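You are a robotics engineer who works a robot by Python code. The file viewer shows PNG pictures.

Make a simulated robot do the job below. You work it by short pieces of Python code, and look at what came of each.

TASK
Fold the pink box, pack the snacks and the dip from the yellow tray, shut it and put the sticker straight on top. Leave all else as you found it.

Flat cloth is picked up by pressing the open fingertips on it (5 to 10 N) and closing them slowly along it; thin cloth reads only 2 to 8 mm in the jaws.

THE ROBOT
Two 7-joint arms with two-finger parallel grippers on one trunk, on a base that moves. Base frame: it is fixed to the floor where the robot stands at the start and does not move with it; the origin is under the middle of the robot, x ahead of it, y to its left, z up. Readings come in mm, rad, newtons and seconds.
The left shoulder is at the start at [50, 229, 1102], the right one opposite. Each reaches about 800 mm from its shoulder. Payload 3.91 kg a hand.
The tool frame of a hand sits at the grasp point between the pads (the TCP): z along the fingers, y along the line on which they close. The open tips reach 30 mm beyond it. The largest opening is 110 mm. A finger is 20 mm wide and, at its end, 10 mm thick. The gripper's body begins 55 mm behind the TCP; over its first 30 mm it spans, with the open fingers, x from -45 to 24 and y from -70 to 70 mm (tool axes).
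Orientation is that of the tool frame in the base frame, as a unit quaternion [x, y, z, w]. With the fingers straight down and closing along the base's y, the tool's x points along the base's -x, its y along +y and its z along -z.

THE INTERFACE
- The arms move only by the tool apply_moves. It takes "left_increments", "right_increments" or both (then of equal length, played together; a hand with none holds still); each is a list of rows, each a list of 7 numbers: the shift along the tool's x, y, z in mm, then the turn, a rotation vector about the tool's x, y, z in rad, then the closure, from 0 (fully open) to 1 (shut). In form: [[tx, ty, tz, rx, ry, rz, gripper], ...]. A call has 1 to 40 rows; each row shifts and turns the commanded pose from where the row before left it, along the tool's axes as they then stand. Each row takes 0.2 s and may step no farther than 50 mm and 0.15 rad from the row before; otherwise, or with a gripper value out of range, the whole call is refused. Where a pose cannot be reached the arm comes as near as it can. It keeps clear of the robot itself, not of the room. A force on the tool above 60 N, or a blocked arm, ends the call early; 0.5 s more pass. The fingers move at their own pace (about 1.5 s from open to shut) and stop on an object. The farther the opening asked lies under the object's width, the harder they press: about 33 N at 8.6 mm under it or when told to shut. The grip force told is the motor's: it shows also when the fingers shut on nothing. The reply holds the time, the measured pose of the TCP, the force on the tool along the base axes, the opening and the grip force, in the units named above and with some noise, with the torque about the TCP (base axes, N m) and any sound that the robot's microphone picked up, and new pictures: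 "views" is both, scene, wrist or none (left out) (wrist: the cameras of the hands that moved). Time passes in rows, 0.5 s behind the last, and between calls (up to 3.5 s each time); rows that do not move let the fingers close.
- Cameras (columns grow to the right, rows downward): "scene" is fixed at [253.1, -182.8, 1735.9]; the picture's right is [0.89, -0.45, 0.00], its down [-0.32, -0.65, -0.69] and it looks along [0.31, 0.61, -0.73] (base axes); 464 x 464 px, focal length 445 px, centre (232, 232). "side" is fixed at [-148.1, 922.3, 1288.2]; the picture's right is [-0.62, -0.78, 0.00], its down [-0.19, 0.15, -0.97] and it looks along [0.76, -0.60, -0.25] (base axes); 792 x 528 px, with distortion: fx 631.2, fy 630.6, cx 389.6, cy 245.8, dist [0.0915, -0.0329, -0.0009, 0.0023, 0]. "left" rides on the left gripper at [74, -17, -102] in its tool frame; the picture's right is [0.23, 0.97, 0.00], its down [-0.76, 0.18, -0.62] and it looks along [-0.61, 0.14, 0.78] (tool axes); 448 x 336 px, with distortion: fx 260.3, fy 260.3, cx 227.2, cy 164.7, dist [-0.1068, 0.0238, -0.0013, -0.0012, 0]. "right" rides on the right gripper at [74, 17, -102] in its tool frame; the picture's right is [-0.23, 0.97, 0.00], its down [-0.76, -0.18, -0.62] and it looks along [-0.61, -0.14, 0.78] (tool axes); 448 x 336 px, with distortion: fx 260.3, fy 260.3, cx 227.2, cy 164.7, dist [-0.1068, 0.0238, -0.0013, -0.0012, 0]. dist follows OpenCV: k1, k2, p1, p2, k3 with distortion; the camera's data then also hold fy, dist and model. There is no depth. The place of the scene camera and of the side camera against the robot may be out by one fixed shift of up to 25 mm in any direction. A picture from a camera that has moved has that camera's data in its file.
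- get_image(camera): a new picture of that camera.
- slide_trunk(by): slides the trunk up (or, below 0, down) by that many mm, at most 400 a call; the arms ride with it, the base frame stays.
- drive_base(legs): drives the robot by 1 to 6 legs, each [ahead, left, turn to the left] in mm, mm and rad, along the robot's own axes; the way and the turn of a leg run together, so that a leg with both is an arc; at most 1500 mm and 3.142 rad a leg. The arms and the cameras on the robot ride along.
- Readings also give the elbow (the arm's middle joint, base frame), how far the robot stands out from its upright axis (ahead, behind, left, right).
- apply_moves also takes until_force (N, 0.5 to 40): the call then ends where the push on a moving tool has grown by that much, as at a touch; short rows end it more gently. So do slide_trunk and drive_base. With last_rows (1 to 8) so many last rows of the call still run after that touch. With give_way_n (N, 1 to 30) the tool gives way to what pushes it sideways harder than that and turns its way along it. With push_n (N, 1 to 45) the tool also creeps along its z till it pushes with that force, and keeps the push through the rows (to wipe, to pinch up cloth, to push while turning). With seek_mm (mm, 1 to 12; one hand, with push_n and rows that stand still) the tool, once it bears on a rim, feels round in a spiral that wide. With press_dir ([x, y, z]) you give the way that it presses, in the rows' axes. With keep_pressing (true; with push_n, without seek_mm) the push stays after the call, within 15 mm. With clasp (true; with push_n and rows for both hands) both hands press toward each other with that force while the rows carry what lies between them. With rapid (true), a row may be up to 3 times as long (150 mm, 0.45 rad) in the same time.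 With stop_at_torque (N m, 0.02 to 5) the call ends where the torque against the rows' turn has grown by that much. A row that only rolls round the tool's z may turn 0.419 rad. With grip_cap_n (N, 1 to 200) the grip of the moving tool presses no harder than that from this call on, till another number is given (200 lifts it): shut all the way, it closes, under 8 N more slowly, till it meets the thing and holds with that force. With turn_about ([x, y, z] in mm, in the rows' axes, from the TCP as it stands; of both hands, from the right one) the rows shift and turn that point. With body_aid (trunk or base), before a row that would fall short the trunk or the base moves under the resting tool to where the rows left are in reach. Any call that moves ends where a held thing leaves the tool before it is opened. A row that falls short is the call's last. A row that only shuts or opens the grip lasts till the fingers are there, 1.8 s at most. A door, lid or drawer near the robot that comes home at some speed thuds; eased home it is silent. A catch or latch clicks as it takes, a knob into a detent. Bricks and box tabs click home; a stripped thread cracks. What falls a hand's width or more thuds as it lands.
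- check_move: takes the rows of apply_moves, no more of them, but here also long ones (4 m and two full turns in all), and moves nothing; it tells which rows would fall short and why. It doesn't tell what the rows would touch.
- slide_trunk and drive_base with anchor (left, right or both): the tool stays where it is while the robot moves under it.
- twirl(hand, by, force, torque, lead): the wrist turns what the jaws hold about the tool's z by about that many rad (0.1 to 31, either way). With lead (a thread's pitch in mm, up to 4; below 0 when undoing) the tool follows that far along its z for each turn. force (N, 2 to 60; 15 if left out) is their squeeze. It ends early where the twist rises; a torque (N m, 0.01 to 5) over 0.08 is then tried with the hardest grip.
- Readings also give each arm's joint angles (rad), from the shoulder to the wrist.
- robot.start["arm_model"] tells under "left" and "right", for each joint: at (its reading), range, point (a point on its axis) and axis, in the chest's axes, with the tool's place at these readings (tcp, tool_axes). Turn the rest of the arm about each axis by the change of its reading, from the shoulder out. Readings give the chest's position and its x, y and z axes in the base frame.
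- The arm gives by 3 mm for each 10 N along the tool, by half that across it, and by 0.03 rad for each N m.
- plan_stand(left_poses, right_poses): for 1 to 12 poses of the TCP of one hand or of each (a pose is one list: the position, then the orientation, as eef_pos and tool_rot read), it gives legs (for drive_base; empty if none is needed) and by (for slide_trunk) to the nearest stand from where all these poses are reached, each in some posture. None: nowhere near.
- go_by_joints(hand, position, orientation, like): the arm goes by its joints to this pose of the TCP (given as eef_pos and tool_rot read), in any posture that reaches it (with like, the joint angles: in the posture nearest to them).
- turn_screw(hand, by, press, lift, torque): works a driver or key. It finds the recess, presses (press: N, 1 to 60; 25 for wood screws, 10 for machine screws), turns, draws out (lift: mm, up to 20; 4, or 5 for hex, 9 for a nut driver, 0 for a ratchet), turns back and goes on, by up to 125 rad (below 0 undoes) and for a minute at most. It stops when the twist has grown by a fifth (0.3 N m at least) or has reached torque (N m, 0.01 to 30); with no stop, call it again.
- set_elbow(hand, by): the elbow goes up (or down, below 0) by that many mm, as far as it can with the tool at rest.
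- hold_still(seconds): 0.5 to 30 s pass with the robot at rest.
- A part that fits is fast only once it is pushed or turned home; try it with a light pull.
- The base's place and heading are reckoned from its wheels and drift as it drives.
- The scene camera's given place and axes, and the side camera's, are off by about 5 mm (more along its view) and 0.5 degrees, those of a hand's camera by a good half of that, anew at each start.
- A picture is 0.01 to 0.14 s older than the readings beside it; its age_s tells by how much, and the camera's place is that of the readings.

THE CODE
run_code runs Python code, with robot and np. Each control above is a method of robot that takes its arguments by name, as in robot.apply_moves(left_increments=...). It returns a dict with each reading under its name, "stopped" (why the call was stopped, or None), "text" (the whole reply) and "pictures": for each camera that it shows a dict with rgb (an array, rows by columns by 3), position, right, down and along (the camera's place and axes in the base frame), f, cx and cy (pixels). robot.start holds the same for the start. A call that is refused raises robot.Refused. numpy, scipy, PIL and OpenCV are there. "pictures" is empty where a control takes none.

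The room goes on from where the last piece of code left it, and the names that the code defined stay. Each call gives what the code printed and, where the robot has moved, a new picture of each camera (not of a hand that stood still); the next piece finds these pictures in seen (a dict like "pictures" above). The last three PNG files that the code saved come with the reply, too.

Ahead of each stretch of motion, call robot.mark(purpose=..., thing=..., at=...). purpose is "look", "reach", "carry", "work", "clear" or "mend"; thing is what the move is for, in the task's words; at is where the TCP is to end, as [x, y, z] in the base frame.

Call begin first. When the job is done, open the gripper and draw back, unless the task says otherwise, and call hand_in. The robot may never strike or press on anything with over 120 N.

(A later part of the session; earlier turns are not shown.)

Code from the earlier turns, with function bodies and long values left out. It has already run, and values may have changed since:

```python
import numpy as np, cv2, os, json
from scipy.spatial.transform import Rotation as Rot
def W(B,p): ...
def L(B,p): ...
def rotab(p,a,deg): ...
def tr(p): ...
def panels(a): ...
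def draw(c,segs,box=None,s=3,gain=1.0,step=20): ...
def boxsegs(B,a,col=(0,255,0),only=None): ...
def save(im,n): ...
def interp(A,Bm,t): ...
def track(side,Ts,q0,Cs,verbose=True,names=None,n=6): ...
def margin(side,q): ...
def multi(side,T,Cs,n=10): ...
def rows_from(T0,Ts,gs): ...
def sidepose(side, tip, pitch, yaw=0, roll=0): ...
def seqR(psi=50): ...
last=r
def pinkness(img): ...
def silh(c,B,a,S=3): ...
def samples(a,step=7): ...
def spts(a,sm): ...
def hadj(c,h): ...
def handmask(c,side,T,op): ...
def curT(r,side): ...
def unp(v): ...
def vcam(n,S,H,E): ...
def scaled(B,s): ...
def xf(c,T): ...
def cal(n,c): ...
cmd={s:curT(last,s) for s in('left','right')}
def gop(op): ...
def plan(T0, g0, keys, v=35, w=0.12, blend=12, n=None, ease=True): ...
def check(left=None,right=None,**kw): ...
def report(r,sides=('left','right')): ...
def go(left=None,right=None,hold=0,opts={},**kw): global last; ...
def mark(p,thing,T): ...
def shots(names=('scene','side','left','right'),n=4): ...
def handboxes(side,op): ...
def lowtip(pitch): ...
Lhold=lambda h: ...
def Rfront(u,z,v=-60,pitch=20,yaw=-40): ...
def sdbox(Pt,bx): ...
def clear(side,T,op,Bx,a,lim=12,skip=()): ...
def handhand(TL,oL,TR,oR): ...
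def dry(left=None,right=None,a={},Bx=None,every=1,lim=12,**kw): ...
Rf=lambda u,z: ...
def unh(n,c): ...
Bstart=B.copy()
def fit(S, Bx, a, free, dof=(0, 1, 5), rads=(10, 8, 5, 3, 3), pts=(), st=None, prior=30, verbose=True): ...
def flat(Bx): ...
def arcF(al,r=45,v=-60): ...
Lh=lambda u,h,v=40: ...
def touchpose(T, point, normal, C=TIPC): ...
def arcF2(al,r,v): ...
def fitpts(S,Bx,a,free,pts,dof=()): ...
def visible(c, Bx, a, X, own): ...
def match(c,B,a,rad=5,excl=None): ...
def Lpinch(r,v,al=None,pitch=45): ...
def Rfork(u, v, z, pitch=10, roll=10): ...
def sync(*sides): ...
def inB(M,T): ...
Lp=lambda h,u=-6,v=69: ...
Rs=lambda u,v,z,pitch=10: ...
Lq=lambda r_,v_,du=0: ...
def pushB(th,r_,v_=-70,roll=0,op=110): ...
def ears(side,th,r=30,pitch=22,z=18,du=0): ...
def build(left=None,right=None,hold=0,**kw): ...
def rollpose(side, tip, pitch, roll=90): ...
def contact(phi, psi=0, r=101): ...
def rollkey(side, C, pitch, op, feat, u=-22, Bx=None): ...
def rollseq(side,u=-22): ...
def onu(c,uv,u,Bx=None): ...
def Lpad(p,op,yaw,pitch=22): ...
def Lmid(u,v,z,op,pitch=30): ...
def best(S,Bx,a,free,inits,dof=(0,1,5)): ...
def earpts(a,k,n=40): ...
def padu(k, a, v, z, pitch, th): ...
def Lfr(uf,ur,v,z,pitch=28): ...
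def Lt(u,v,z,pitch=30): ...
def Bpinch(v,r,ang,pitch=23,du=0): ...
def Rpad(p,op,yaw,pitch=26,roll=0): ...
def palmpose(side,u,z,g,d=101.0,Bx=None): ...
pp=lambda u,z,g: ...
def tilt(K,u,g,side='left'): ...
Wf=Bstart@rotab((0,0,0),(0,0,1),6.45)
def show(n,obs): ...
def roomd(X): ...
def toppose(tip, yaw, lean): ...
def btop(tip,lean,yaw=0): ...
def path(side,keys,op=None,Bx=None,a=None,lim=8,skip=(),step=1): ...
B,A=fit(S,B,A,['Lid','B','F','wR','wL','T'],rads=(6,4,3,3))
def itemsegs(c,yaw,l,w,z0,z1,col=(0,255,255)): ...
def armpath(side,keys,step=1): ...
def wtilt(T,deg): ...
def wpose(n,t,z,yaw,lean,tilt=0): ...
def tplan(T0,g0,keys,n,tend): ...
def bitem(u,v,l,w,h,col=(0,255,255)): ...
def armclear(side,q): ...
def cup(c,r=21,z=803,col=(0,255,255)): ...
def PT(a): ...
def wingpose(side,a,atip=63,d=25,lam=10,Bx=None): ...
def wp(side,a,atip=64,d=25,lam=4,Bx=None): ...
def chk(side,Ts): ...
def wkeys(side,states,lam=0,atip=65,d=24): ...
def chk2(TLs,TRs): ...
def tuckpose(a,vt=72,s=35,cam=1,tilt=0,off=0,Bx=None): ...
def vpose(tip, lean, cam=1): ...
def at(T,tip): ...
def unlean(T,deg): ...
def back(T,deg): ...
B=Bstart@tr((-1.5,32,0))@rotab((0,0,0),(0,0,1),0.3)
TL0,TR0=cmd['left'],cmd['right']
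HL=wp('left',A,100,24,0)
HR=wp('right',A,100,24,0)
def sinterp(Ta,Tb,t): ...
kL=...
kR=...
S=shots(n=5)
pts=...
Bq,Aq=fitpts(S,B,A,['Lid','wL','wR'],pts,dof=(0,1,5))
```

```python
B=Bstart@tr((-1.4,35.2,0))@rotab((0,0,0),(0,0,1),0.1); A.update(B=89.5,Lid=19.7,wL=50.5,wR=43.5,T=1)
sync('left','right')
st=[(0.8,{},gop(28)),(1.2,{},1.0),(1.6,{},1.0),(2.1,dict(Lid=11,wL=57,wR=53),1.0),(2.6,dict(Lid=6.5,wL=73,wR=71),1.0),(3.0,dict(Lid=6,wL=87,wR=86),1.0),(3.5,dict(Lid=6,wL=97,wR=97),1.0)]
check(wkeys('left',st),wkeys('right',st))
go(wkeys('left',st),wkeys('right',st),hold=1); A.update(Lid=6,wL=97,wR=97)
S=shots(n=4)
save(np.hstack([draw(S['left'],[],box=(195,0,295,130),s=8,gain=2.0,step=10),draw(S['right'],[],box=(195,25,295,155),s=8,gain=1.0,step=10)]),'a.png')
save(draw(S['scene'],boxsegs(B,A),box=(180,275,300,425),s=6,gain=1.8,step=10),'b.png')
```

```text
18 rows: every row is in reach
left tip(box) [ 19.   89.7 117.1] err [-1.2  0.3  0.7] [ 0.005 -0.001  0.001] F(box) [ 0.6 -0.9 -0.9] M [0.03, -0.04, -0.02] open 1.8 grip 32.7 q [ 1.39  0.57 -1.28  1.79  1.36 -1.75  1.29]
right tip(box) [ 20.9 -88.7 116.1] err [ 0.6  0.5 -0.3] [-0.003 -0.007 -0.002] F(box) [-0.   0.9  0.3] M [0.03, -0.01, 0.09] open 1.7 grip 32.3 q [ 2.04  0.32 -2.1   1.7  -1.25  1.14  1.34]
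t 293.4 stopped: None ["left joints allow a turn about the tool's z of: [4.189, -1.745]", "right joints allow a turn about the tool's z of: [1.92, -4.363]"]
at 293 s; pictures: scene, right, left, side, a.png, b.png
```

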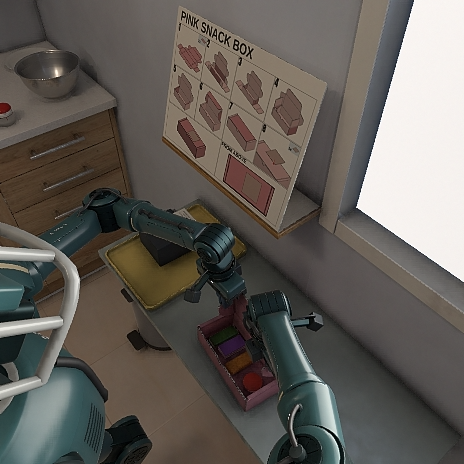

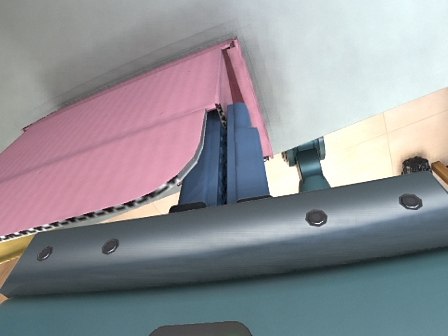

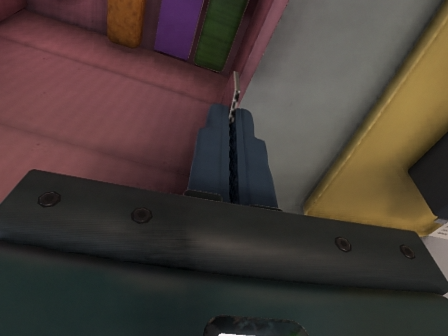

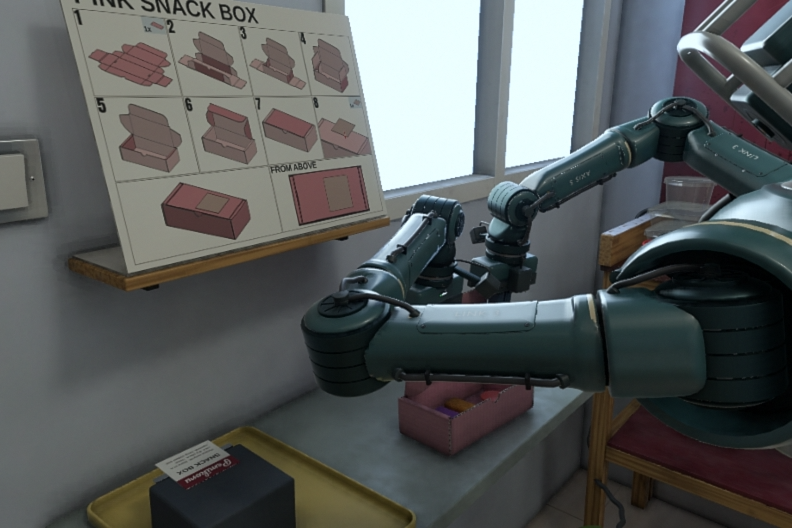

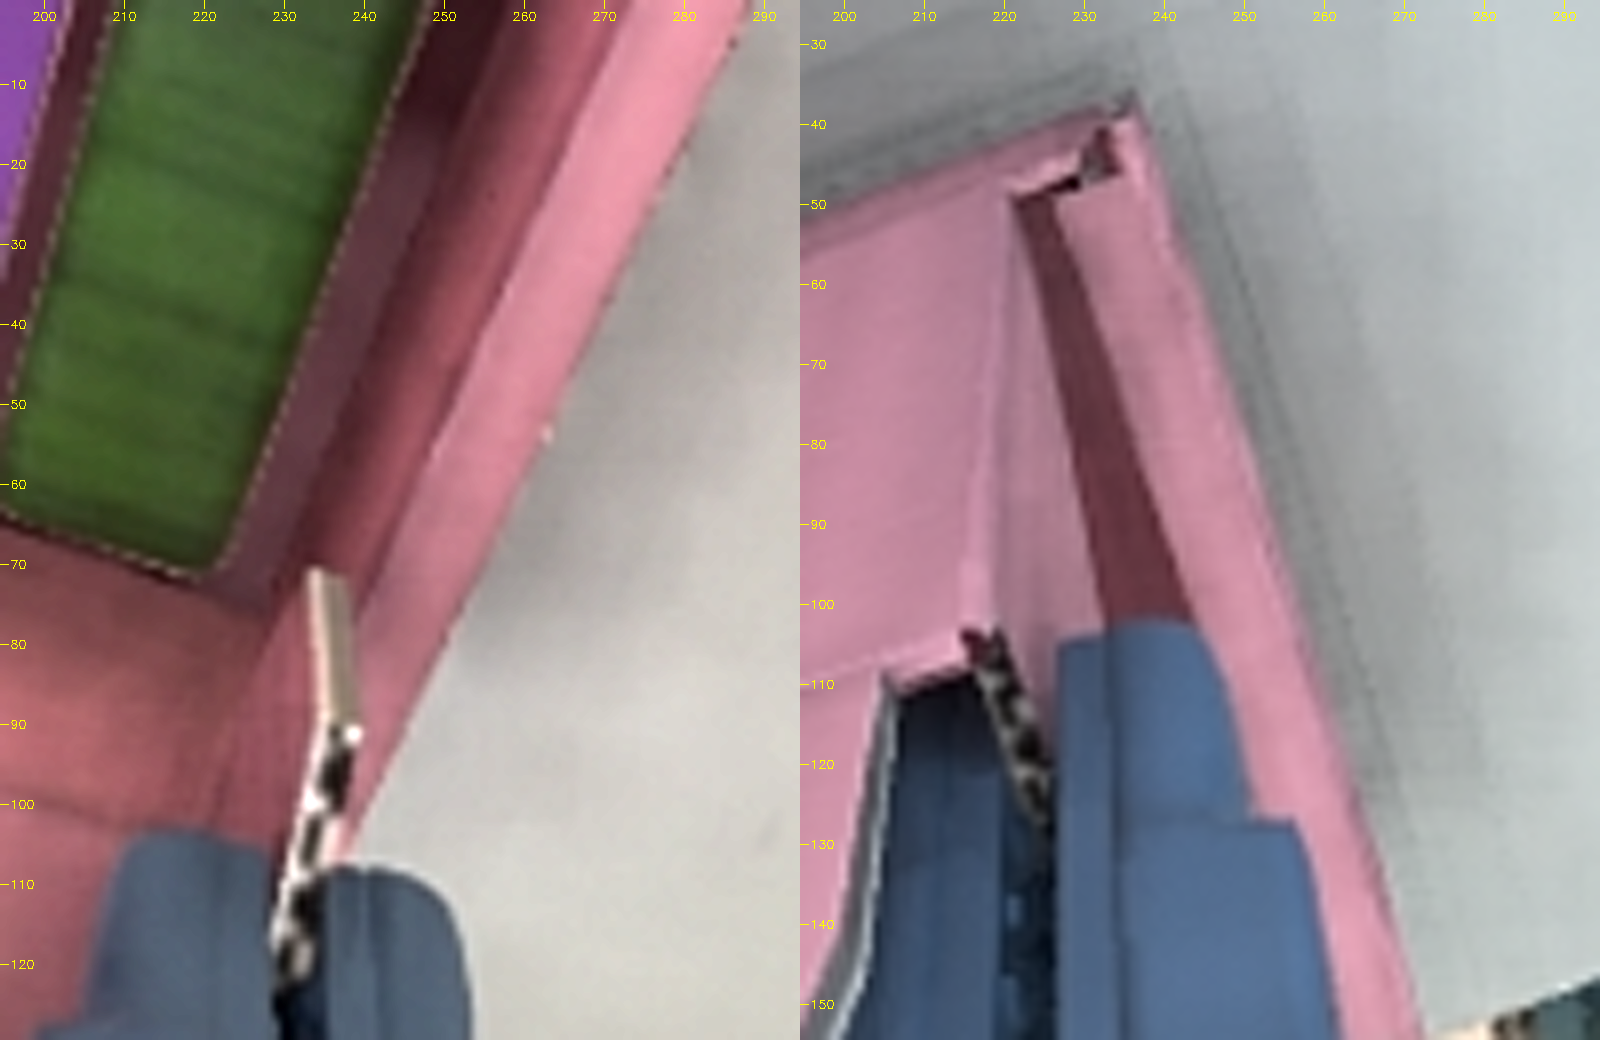

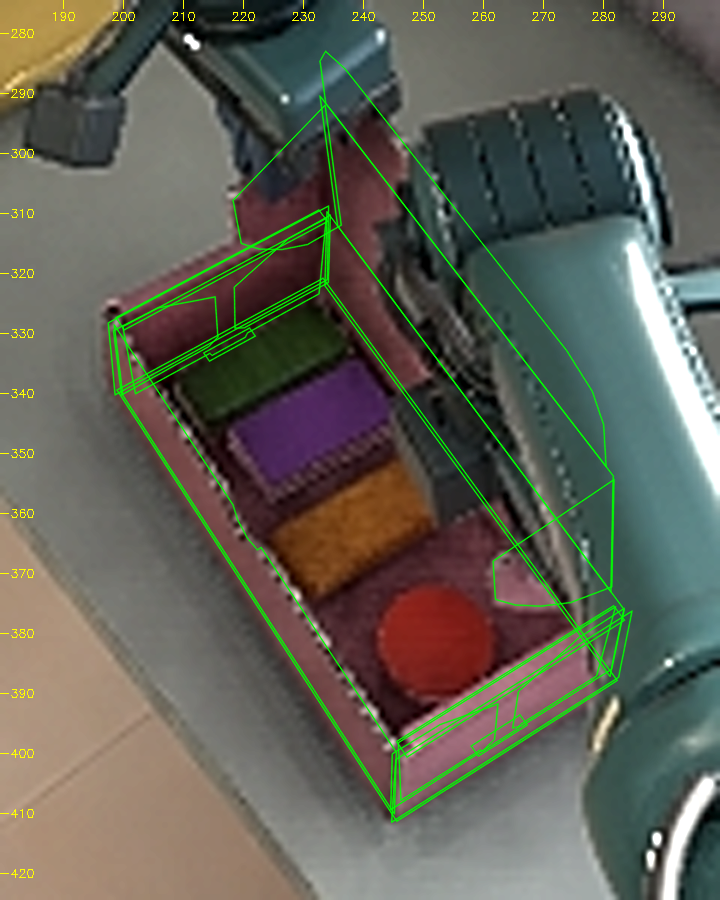

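```python
st=[(t,dict(Lid=l,wL=w,wR=w),1.0) for t,l,w in [(0.5,13,97),(0.9,23,96.5),(1.3,33,95),(1.8,42,93.5)]]
mark('work','lid of the pink box',wp('left',dict(A,Lid=42),65,24,0))
go(wkeys('left',st),wkeys('right',st),hold=1); A.update(Lid=42,wL=93,wR=93)
TL0=cmd['left']; Lpre=tuckpose(A,112); L1=TL0@tr((0,1,-26)); print(L(B,W(L1,[0,0,30])),L(B,W(Lpre,[0,0,30])))
p1=L(B,W(L1,[0,0,30])); p2=L(B,W(Lpre,[0,0,30]))
kL=[(0.2,TL0,gop(12)),(0.4,TL0,None),(0.9,L1,None),(1.4,at(sinterp(unlean(L1,5),Lpre,0.05),p1+[0,27,3]),None),(2.2,at(sinterp(unlean(L1,10),Lpre,0.33),p1*0.65+p2*0.35+[0,34,0]),None),(3.0,at(sinterp(unlean(L1,10),Lpre,0.66),p1*0.25+p2*0.75+[0,24,0]),gop(26)),(4.0,Lpre,gop(26))]
path('left',kL,lim=10,skip=('wL',)); armpath('left',kL); check(kL)
print(min(handhand(T,20,cmd['right'],2) for T in build(kL)['left'][0]+[tuckpose(A)]))
```

```text
left tip(box) [-10.9  90.6  86. ] err [ 0.1 -0.  -0.8] [0.004 0.001 0.003] F(box) [ 0.   0.4 -0.3] M [0.01, -0.05, 0.03] open 1.8 grip 33.0 q [ 1.24  0.72 -1.5   2.34  0.56 -1.65  1.62]
right tip(box) [ -9.3 -90.2  87.1] err [1.5 0.6 0.2] [-0.004 -0.006 -0.   ] F(box) [-0.4 -0.7 -0.2] M [0.09, 0.1, 0.04] open 1.7 grip 33.0 q [ 2.08  0.22 -2.28  2.24 -2.26  1.17  2.3 ]
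t 295.7 stopped: None ["left joints allow a turn about the tool's z of: [5.411, -2.618]", "right joints allow a turn about the tool's z of: [1.571, -5.585]"]
[-28.30559801  91.53296985 106.2392053 ] [-36.94591242 112.         151.32788389]
0 [-11.  91.  87.] [(4.5, 'body', 'T'), (8.9, 'f-3', 'T')]
1 [-11.  91.  87.] [(4.5, 'body', 'T'), (8.9, 'f-3', 'T')]
2 [-12.  91.  88.] [(5.5, 'body', 'T'), (8.9, 'f-3', 'T')]
6 [-28.  98. 108.] [(9.1, 'f-2', 'T')]
7 [-28. 109. 108.] [(8.5, 'f-2', 'T')]
24 [-22. 151. 151.] [ 0.32  0.91 -0.43  1.77  2.46 -1.14  0.92] 0.0 {'wrist-disp': 25}
25 [-22. 151. 151.] [ 0.28  0.83 -0.34  1.75  2.39 -1.2   0.99] 0.0 {'wrist-disp': 21}
26 rows: every row is in reach
62.4
at 296 s; pictures: scene, right, left, side
```

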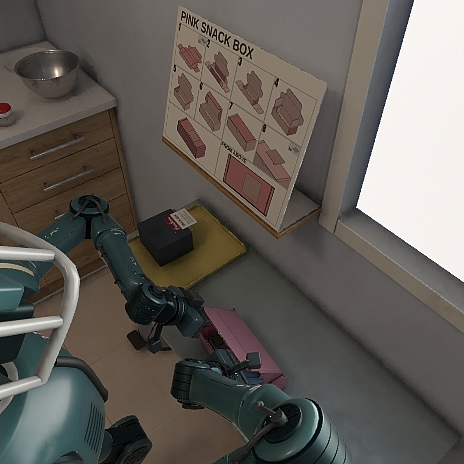

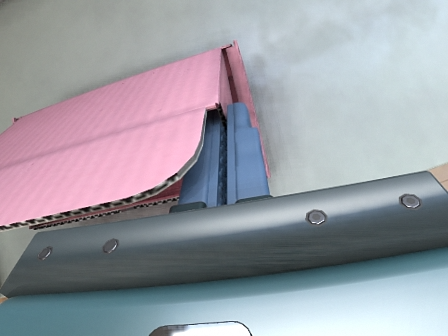

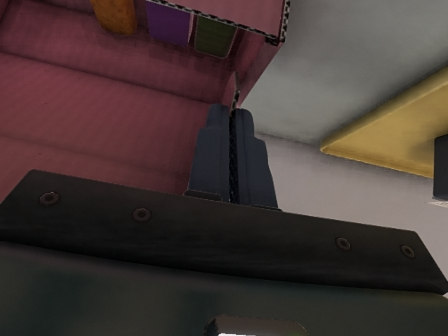

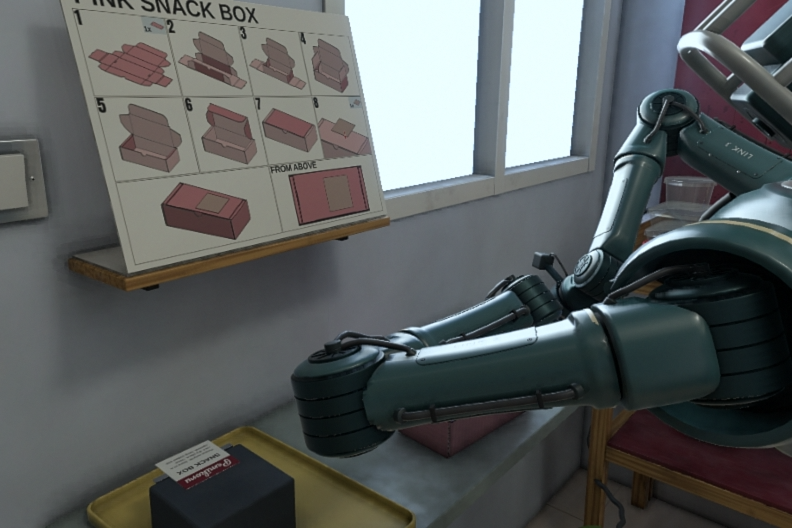

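```python
mark('reach','tuck flap of the pink box',tuckpose(A))
go(kL); print(last['left_elbow'],armclear('left',last['left_joint angles'])); report(last,['right'])
S=shots(n=4); A.update(wL=88)
save(draw(S['left'],boxsegs(B,A),box=(110,10,330,230),s=5,gain=1.3),'a.png'); save(np.hstack([draw(S['side'],boxsegs(B,A),box=(385,285,545,465),s=5,gain=1.8),draw(S['scene'],boxsegs(B,A),box=(180,275,300,425),s=6,gain=1.8,step=10)]),'b.png')
```

```text
left tip(box) [-36.2 113.2 152. ] err [0.6 1.2 0.7] [0.002 0.    0.002] F(box) [ 0.1 -0.8 -0.5] M [0.02, 0.0, 0.04] open 26.4 grip 0.0 q [ 0.6   1.1  -0.87  1.76  2.79 -1.02  0.68]
t 301.6 stopped: None ["left joints allow a turn about the tool's z of: [4.189, -2.269]"]
[132.6, 701.2, 982.5] {'wrist-disp': 24}
right tip(box) [ -9.7 -90.3  87.2] err [1.2 0.6 0.3] [-0.006 -0.004 -0.003] F(box) [-1.3 -1.   0.6] M [0.04, 0.14, 0.09] open 1.7 grip 32.7 q [ 2.07  0.22 -2.28  2.24 -2.27  1.17  2.3 ]
t 301.6 stopped: None ["left joints allow a turn about the tool's z of: [4.189, -2.269]"]
at 302 s; pictures: scene, left, side, a.png, b.png
```

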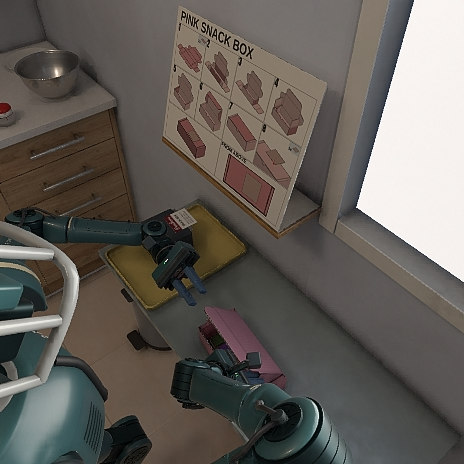

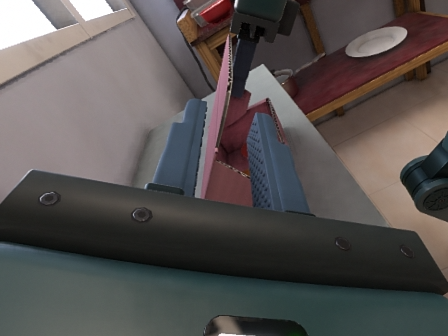

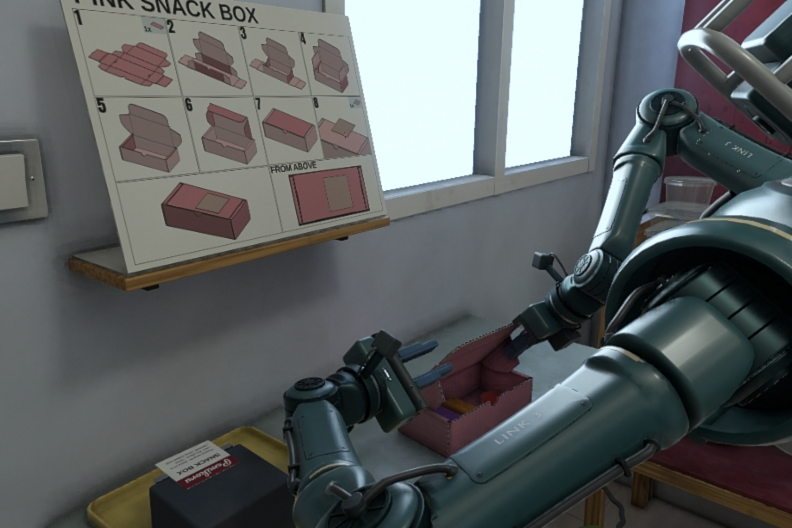

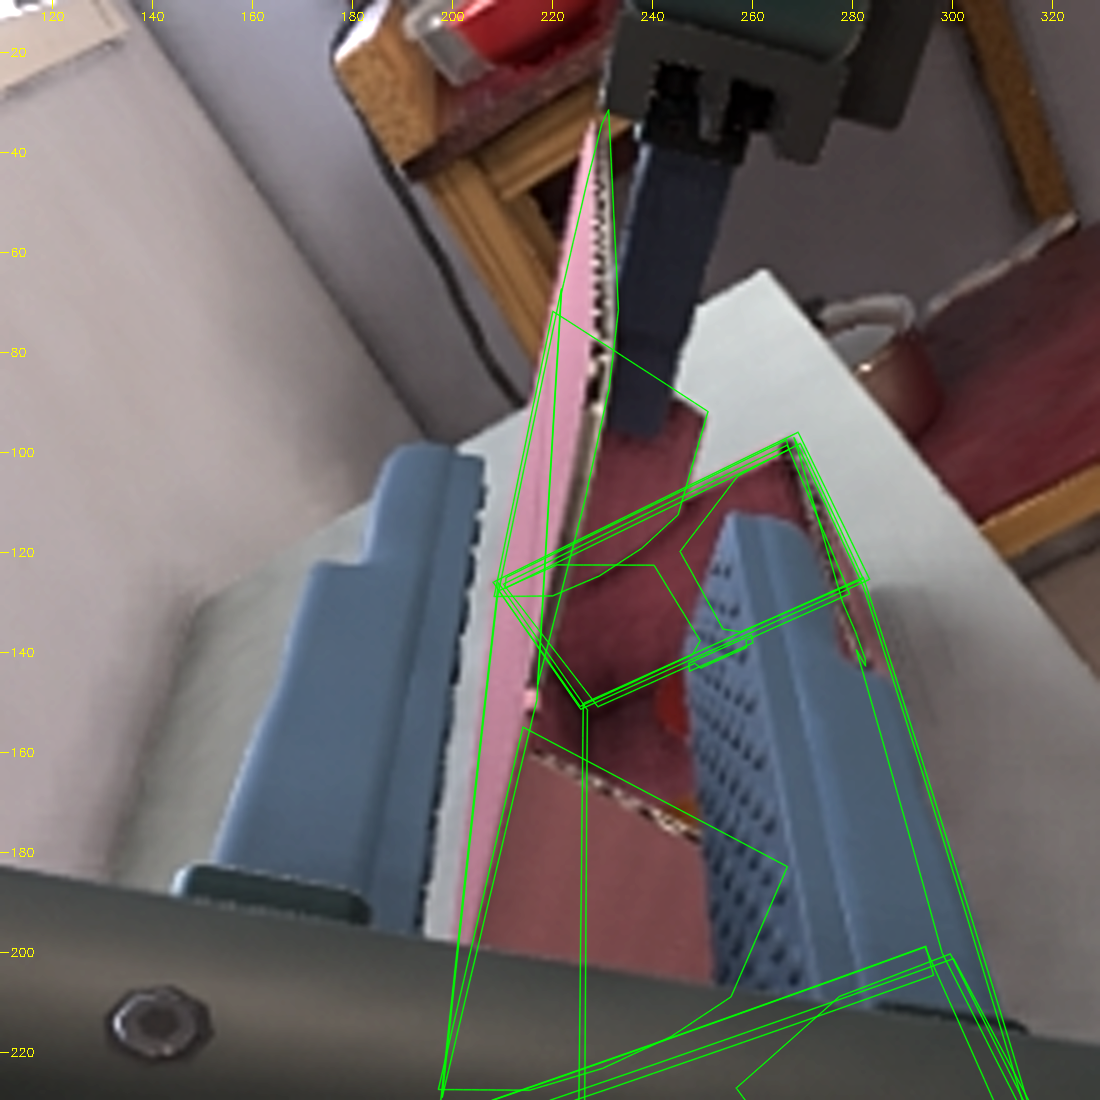

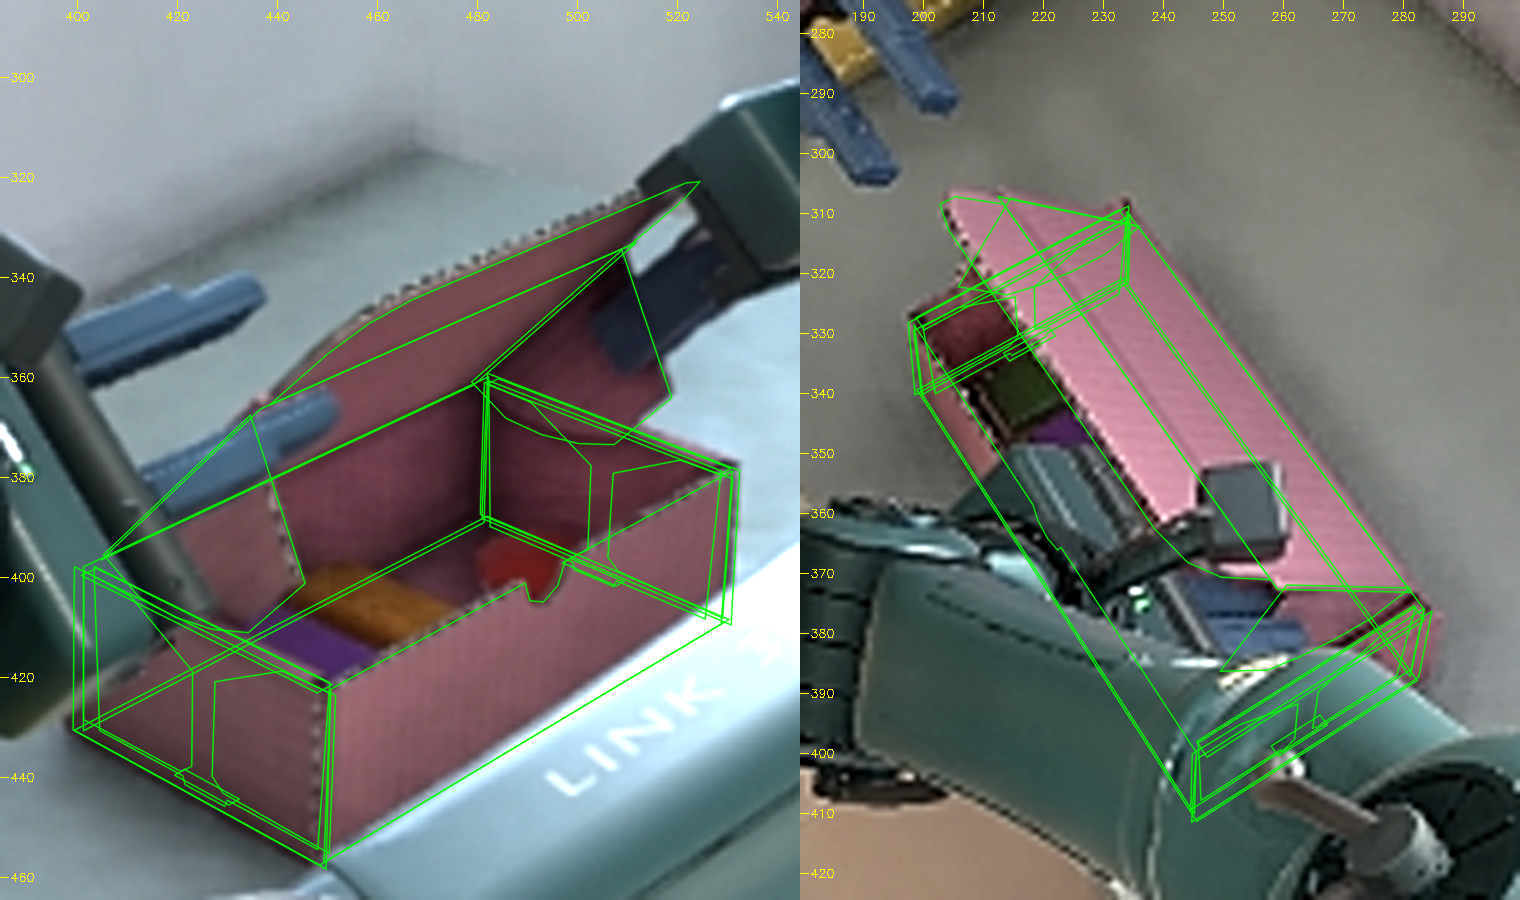

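```python
B=B@tr((1,0.5,0)); A.update(Lid=41.5,T=0); sync('left')
go([(0.8,tuckpose(A),gop(24)),(1.2,tuckpose(A),1.0)],hold=3)
TR0=cmd['right']; R1=TR0@tr((0,1,-26)); p1=L(B,W(R1,[0,0,30])); Rpre=B@sidepose('right',(0,-130,34),30); p2=L(B,W(Rpre,[0,0,30]))
kR=[(0.2,TR0,gop(12)),(0.4,TR0,None),(0.9,R1,None),(1.4,at(sinterp(unlean(R1,6),Rpre,0.03),p1+[0,-32,2]),None),(2.2,at(sinterp(unlean(R1,16),Rpre,0.3),p1*0.7+p2*0.3+[0,-52,6]),gop(50)),(3.0,at(sinterp(unlean(R1,20),Rpre,0.65),p1*0.3+p2*0.7+[0,-36,10]),gop(100)),(4.0,Rpre,gop(110))]
stL=[(1.5,dict()),(2.0,dict(Lid=58,T=-8)),(2.5,dict(Lid=78,T=-13)),(2.9,dict(Lid=85,T=-13)),(3.4,dict(Lid=70,T=-6)),(4.0,dict(Lid=52,T=0))]
kL=[(t,tuckpose(dict(A,**a)),1.0) for t,a in stL]
path('left',kL,lim=22,skip=tuple(panels(A))); armpath('left',kL); check(kL,kR)
for l in(41,60,85): path('right',kR[3:],a=dict(A,Lid=l),lim=6)
print(chk2([k[1] for k in kL]+[tuckpose(dict(A,Lid=50,T=t)) for t in(30,60,92)],[k[1] for k in kR[1:]]+[Rpre]*3))
```

```text
left tip(box) [-37.5  71.  152.6] err [-1.7 -1.2  0.2] [ 0.001 -0.005 -0.002] F(box) [ 0.5 -0.3 -0.2] M [0.07, 0.01, -0.04] open 1.8 grip 32.7 q [ 0.51  0.96 -0.73  1.81  2.59 -0.97  0.87]
t 304.3 stopped: None ["left joints allow a turn about the tool's z of: [4.363, -2.269]"]
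9 [-57.  72. 128.] [(21.2, 'wrist', 'disp')]
10 [-66.  72. 113.] [(19.7, 'wrist', 'disp')]
11 [-73.  72.  96.] [(19.1, 'wrist', 'disp'), (20.9, 'wrist', 'tray')]
12 [-76.  72.  84.] [(10.9, 'wrist', 'tray'), (16.2, 'ring', 'tray'), (18.8, 'body', 'tray'), (18.8, 'wrist', 'disp')]
13 [-78.  72.  76.] [(8.9, 'ring', 'tray'), (9.9, 'wrist', 'tray'), (15.9, 'body', 'table'), (16.2, 'body', 'tray')]
14 [-78.  72.  76.] [(9.6, 'ring', 'tray'), (9.8, 'wrist', 'tray'), (16.4, 'body', 'tray'), (16.6, 'body', 'table')]
15 [-75.  72.  89.] [(15.7, 'wrist', 'tray'), (19.1, 'wrist', 'disp'), (20.2, 'body', 'tray'), (20.9, 'ring', 'tray')]
16 [-71.  72. 103.] [(19.5, 'wrist', 'disp')]
17 [-64.  72. 116.] [(19.4, 'wrist', 'disp')]
18 [-56.  72. 129.] [(20.0, 'wrist', 'disp')]
19 [-52.  72. 135.] [(21.3, 'wrist', 'disp')]
11 [-61. 115.  96.] [ 0.06  0.48 -0.1   1.81  2.02 -1.37  0.72] 0.0 {'fore-tray': 24, 'wrist-tray': 22}
12 [-64. 116.  84.] [ 0.04  0.47 -0.1   1.8   2.01 -1.38  0.61] 0.0 {'fore-tray': 15, 'wrist-tray': 11}
13 [-66. 116.  76.] [ 0.03  0.46 -0.09  1.78  2.   -1.39  0.51] 0.0 {'fore-tray': 8, 'wrist-tray': 2}
14 [-66. 116.  76.] [ 0.03  0.46 -0.1   1.78  2.01 -1.39  0.51] 0.0 {'fore-tray': 8, 'wrist-tray': 3}
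15 [-63. 115.  89.] [ 0.04  0.47 -0.1   1.8   2.02 -1.37  0.6 ] 0.0 {'fore-tray': 18, 'wrist-tray': 15}
24 rows: every row is in reach
0 [-13. -92.  88.] [(-2.2, 'f-', 'wR'), (2.1, 'f+', 'wR')]
1 [-14. -94.  90.] [(-4.2, 'f-', 'wR'), (4.1, 'f+', 'wR')]
2 [-16. -97.  93.] [(-2.8, 'f-', 'wR')]
3 [ -19. -101.   97.] [(1.2, 'f-', 'wR')]
4 [ -22. -106.  101.] [(5.9, 'f-', 'wR')]
0 [-13. -92.  88.] [(-4.7, 'f-', 'Lid'), (-2.8, 'f-2', 'T'), (-0.9, 'f-', 'wR'), (-0.5, 'f+', 'Lid')]
1 [-14. -94.  90.] [(-3.5, 'f-', 'Lid'), (-3.0, 'f-', 'T'), (-2.8, 'f-', 'wR'), (-1.3, 'f-2', 'T')]
2 [-16. -97.  93.] [(-4.8, 'f-', 'Lid'), (-4.3, 'f-', 'wR'), (-1.4, 'f-', 'T'), (0.7, 'f-2', 'T')]
3 [ -19. -101.   97.] [(-1.4, 'f-', 'Lid'), (-0.2, 'f-', 'wR'), (2.6, 'f-', 'T'), (3.0, 'f-2', 'T')]
4 [ -22. -106.  101.] [(3.4, 'f-', 'Lid'), (4.4, 'f-', 'wR')]
every row is in reach
at 304 s; pictures: scene, left, side
```

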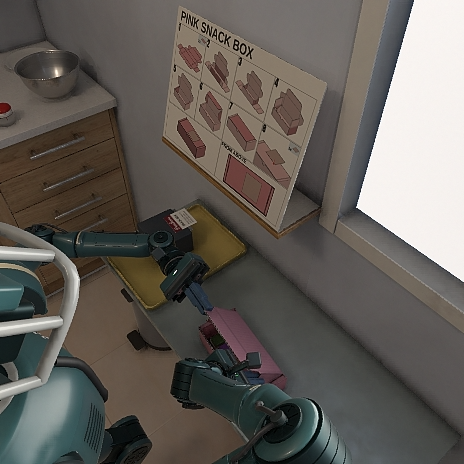

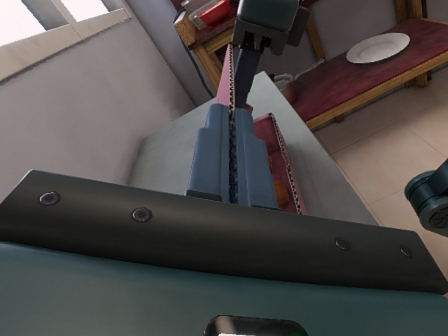

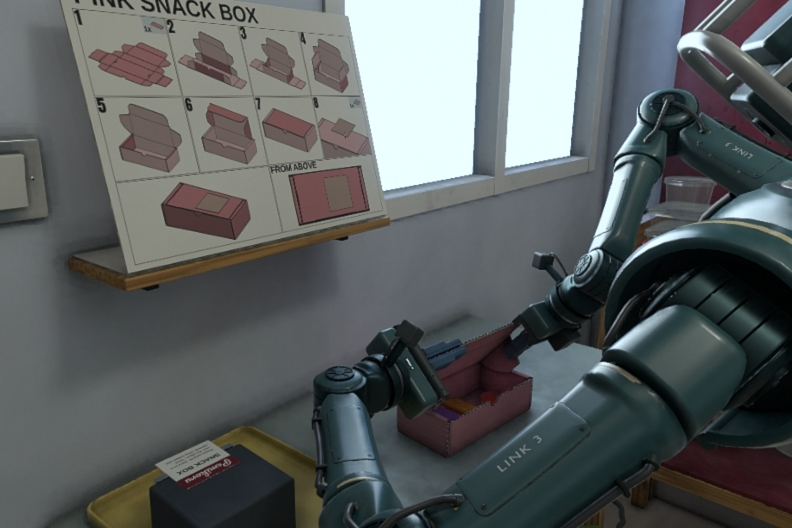

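```python
stL=[(1.5,dict()),(2.0,dict(Lid=57,T=-10)),(2.5,dict(Lid=76,T=-18)),(2.9,dict(Lid=82.5,T=-19)),(3.4,dict(Lid=68,T=-9)),(4.0,dict(Lid=50,T=0))]
kL=[(t,tuckpose(dict(A,**a)),1.0) for t,a in stL]
P=build(kL,kR); n=len(P['left'][0]); worst=99
for i,t in enumerate(np.linspace(0,4,n+1)[1:]):
    a=dict(A,Lid=np.interp(t,[1.5,2,2.5,2.9,3.4,4],[41.5,57,76,82.5,68,50]))
    c=clear('right',P['right'][0][i],110*(1-P['right'][1][i]),B,a,8,skip=('wR',) if t<1 else ())
    if c and t>0.6: print(i,c[:3]); worst=min(worst,c[0][0])
armpath('left',kL)
if worst>3:
    mark('work','lid of the pink box',kL[3][1]); go(kL,kR); A.update(Lid=50,T=0,wL=88,wR=88)
    S=shots(n=4); print(last['left_elbow'])
    save(draw(S['right'],boxsegs(B,A),box=(60,0,400,200),s=4,gain=1.1),'a.png'); save(np.hstack([draw(S['side'],boxsegs(B,A),box=(385,285,545,465),s=5,gain=1.8),draw(S['scene'],boxsegs(B,A),box=(180,275,300,425),s=6,gain=1.8,step=10)]),'b.png')
```

```text
5 [(7.8, 'f-', 'wR')]
12 [-61. 115.  92.] [ 0.05  0.48 -0.1   1.81  2.02 -1.37  0.76] 0.0 {'fore-tray': 21, 'wrist-tray': 18}
13 [-63. 115.  84.] [ 0.04  0.47 -0.1   1.79  2.01 -1.38  0.68] 0.0 {'fore-tray': 15, 'wrist-tray': 11}
14 [-63. 115.  85.] [ 0.04  0.47 -0.1   1.8   2.01 -1.38  0.68] 0.0 {'fore-tray': 15, 'wrist-tray': 11}
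15 [-60. 115.  96.] [ 0.06  0.48 -0.1   1.81  2.02 -1.37  0.74] 0.0 {'fore-tray': 24, 'wrist-tray': 23}
left tip(box) [-49.8  71.4 137.4] err [-0.4 -0.7 -1.3] [ 0.001 -0.001 -0.002] F(box) [-0.3 -0.7  0. ] M [0.06, 0.06, 0.02] open 1.8 grip 33.4 q [ 0.4   0.94 -0.65  1.84  2.54 -0.98  0.72]
right tip(box) [  -0.7 -130.7   34.4] err [-0.9 -0.7  0.5] [-0.003 -0.008 -0.004] F(box) [ 0.7  0.4 -0.3] M [0.03, 0.04, 0.0] open 109.9 grip 0.0 q [ 1.19  0.96 -1.61  1.66 -0.69  0.76 -1.5 ]
t 309.8 stopped: None ["left joints allow a turn about the tool's z of: [4.189, -2.443]", "right joints allow a turn about the tool's z of: [5.236, -1.745]"]
[121.8, 674.0, 928.3]
at 310 s; pictures: scene, right, left, side, a.png, b.png
```

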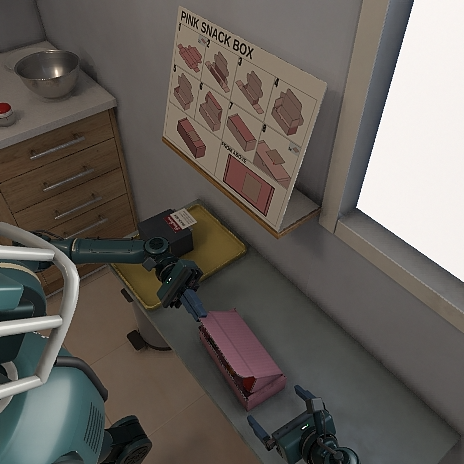

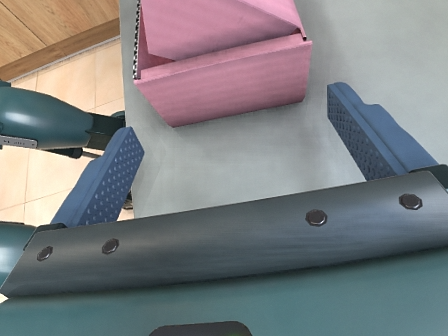

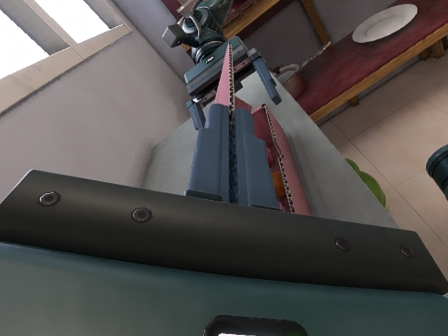

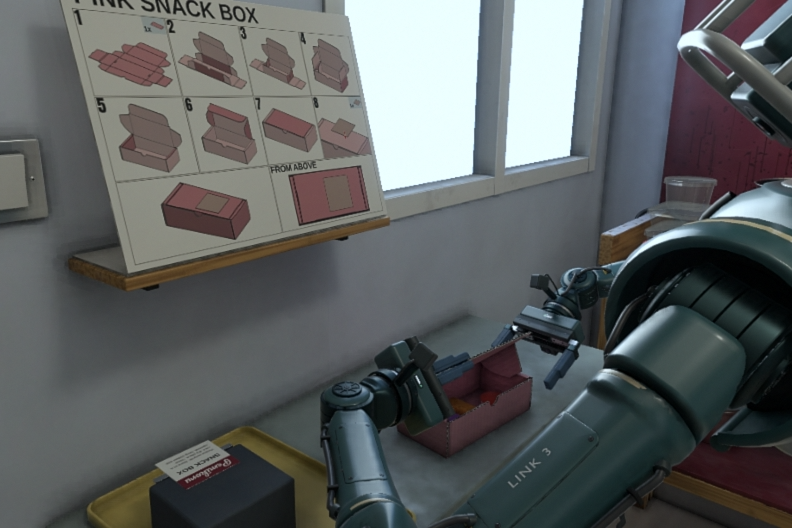

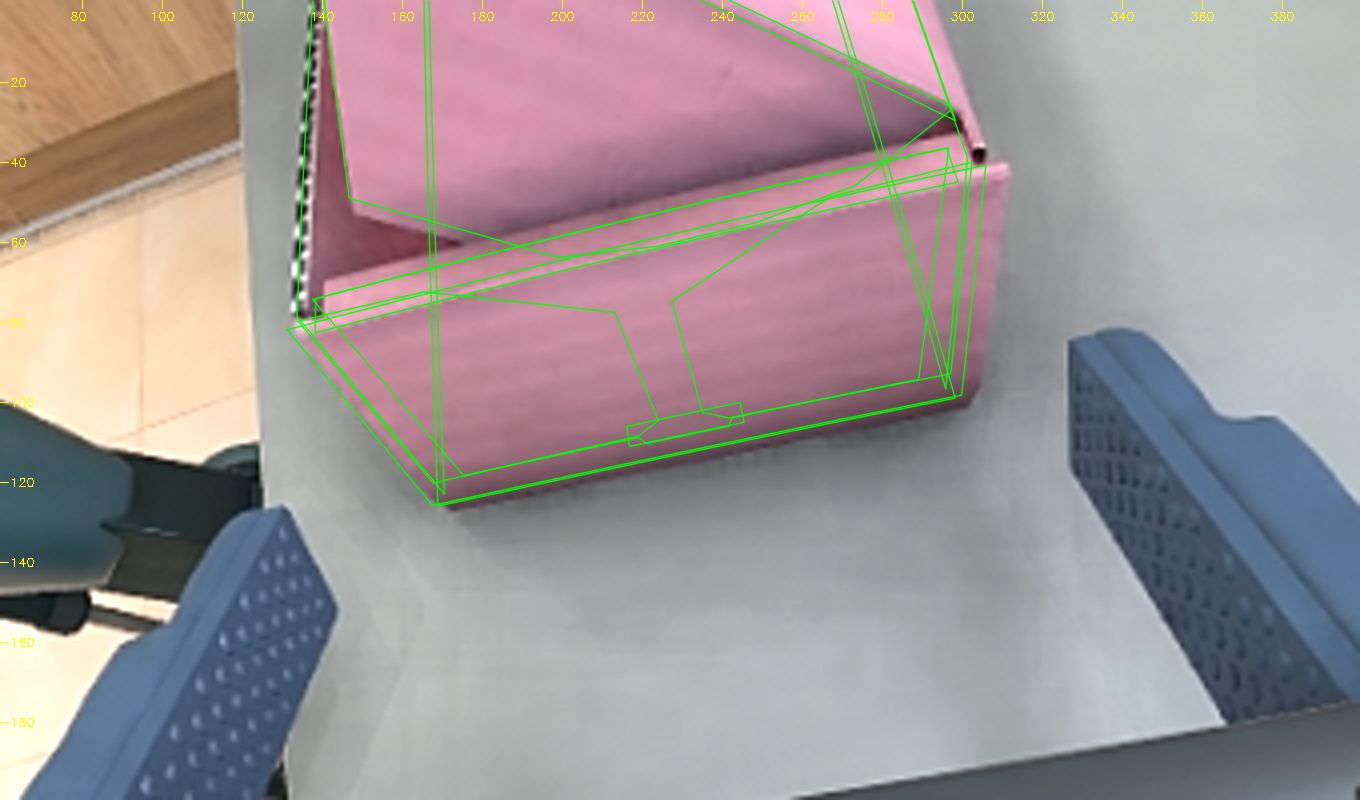

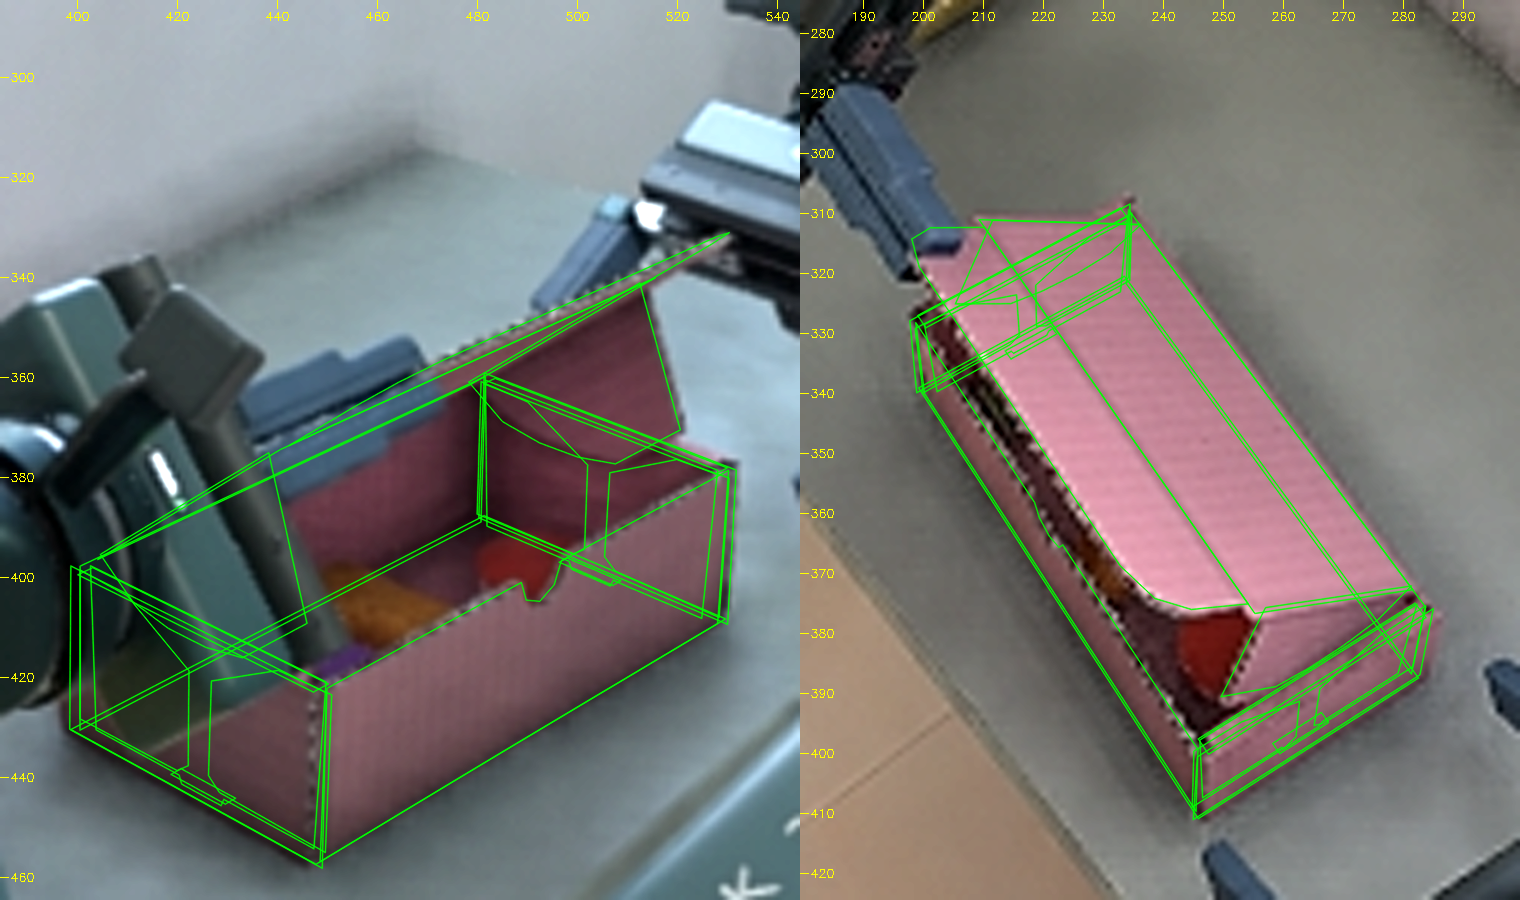

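```python
for l,t in [(50,40),(50,70),(50,92),(46,92),(42,92),(42,96)]:
    a=dict(A,Lid=l,T=t); print(l,t,clear('left',tuckpose(a),2,B,a,20,skip=('T','Lid')),L(Wf,W(tuckpose(a),[84,-17,-114])).round(0))
Rh=B@sidepose('right',(2.7,-89,11.5),28); print(clear('right',Rh,110,B,A,8))
armpath('left',[(1,tuckpose(dict(A,Lid=46,T=45)),None),(2,tuckpose(dict(A,Lid=44,T=92)),None)]);
```

```text
50 40 [(19.0, 'wrist', 'disp')] [-113.  266.  134.]
50 70 [(11.1, 'f+2', 'wL'), (13.3, 'f+', 'wL'), (18.8, 'wrist', 'disp')] [-106.  265.   72.]
50 92 [(-3.8, 'cam', 'tray'), (3.2, 'f+', 'wL'), (4.0, 'f+2', 'wL'), (11.4, 'wrist', 'tray'), (11.7, 'cam', 'table'), (14.4, 'f-', 'wL'), (15.1, 'f-2', 'wL')] [-82. 262.  33.]
46 92 [(-1.1, 'cam', 'tray'), (3.2, 'f+', 'wL'), (4.0, 'f+2', 'wL'), (14.4, 'f-', 'wL'), (15.1, 'f-2', 'wL'), (17.6, 'wrist', 'tray'), (19.2, 'wrist', 'disp')] [-83. 262.  45.]
42 92 [(3.2, 'f+', 'wL'), (4.0, 'f+2', 'wL'), (10.2, 'cam', 'tray'), (14.4, 'f-', 'wL'), (15.1, 'f-2', 'wL'), (19.1, 'wrist', 'disp')] [-83. 263.  56.]
42 96 [(1.4, 'f+', 'wL'), (3.5, 'cam', 'tray'), (3.7, 'f+2', 'wL'), (12.7, 'f-', 'wL'), (13.4, 'f-2', 'wL'), (18.8, 'wrist', 'disp')] [-78. 262.  49.]
[(1.3, 'f-', 'oR'), (2.3, 'f-', 'eFR'), (3.3, 'f-', 'F'), (3.7, 'f-2', 'oR'), (3.9, 'f-', 'base'), (5.5, 'f+', 'table'), (5.5, 'f-', 'table')]
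8 [-40. 113. 116.] [ 0.15  0.48 -0.12  1.78  2.03 -1.36  0.1 ] 0.0 {'wrist-disp': 24}
9 [-38. 113. 112.] [ 0.15  0.46 -0.11  1.76  2.02 -1.38 -0.04] 0.0 {'wrist-disp': 22}
10 [-36. 112. 108.] [ 0.15  0.45 -0.1   1.75  2.   -1.4  -0.19] 0.0 {'wrist-disp': 21}
11 [-33. 112. 104.] [ 0.16  0.44 -0.1   1.73  1.99 -1.41 -0.33] 0.0 {'fore-tray': 22, 'fore-disp': 24, 'wrist-disp': 20}
12 [-31. 112. 101.] [ 0.16  0.43 -0.1   1.71  1.99 -1.42 -0.44] 0.0 {'fore-tray': 20, 'fore-disp': 23, 'wrist-disp': 19}
13 [-29. 112.  99.] [ 0.16  0.43 -0.1   1.7   1.99 -1.42 -0.52] 0.0 {'fore-tray': 19, 'fore-disp': 22, 'wrist-disp': 19}
14 [-28. 112.  98.] [ 0.17  0.43 -0.11  1.7   1.99 -1.42 -0.55] 0.0 {'fore-tray': 19, 'fore-disp': 22, 'wrist-tray': 25, 'wrist-disp': 19}
at 310 s; pictures: none, as the robot has not moved
```

```python
Rh=B@sidepose('right',(2.9,-89,11.5),28)
mark('reach','pink box',Rh)
go(right=[(0.9,Rh,gop(110)),(1.1,Rh,gop(88))],hold=3)
if 96<last['right_opening']<106 and not last['stopped']:
    stL=[(0.4,dict(Lid=49,T=10)),(0.9,dict(Lid=46.5,T=32)),(1.4,dict(Lid=43.5,T=56)),(1.9,dict(Lid=41.5,T=78)),(2.4,dict(Lid=41,T=93))]
    kL=[(t,tuckpose(dict(A,**a)),1.0) for t,a in stL]
    mark('work','tuck flap of the pink box',kL[-1][1]); go(kL,hold=1); A.update(Lid=41,T=93); report(last,['right'])
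S=shots(n=4)
save(draw(S['right'],boxsegs(B,A),box=(60,0,400,200),s=4,gain=1.1),'a.png'); save(np.hstack([draw(S['side'],boxsegs(B,A),box=(385,285,545,465),s=5,gain=1.8),draw(S['scene'],boxsegs(B,A),box=(180,275,300,425),s=6,gain=1.8,step=10)]),'b.png'); save(draw(S['left'],boxsegs(B,A),box=(110,10,330,230),s=5,gain=1.5),'c.png')
```

```text
right tip(box) [  4.3 -89.7  12.9] err [ 1.3 -0.5  1.5] [-0.004 -0.006 -0.002] F(box) [ 0.2  0.2 -0.6] M [0.03, 0.01, 0.0] open 99.6 grip 32.8 q [ 1.13  0.84 -1.6   1.61 -0.69  0.7  -1.52]
t 312.2 stopped: None ["right joints allow a turn about the tool's z of: [5.411, -1.745]"]
left tip(box) [-38.4  72.4 102.3] err [-0.9  0.3 -0.1] [ 0.003  0.007 -0.003] F(box) [-0.4 -1.4 -1.1] M [0.09, 0.25, 0.0] open 1.9 grip 32.8 q [ 0.26  0.7  -0.39  1.71  2.26 -1.18 -0.64]
t 315.5 stopped: None ["left joints allow a turn about the tool's z of: [2.443, -4.014]"]
right tip(box) [  4.5 -89.2  13.1] err [ 1.3 -0.1  1.6] [ 0.001 -0.008 -0.008] F(box) [1.9 1.6 1.1] M [0.16, -0.05, -0.15] open 99.6 grip 33.2 q [ 1.12  0.85 -1.59  1.61 -0.69  0.69 -1.53]
t 315.5 stopped: None ["left joints allow a turn about the tool's z of: [2.443, -4.014]"]
at 315 s; pictures: scene, right, left, side, a.png, b.png, c.png
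```

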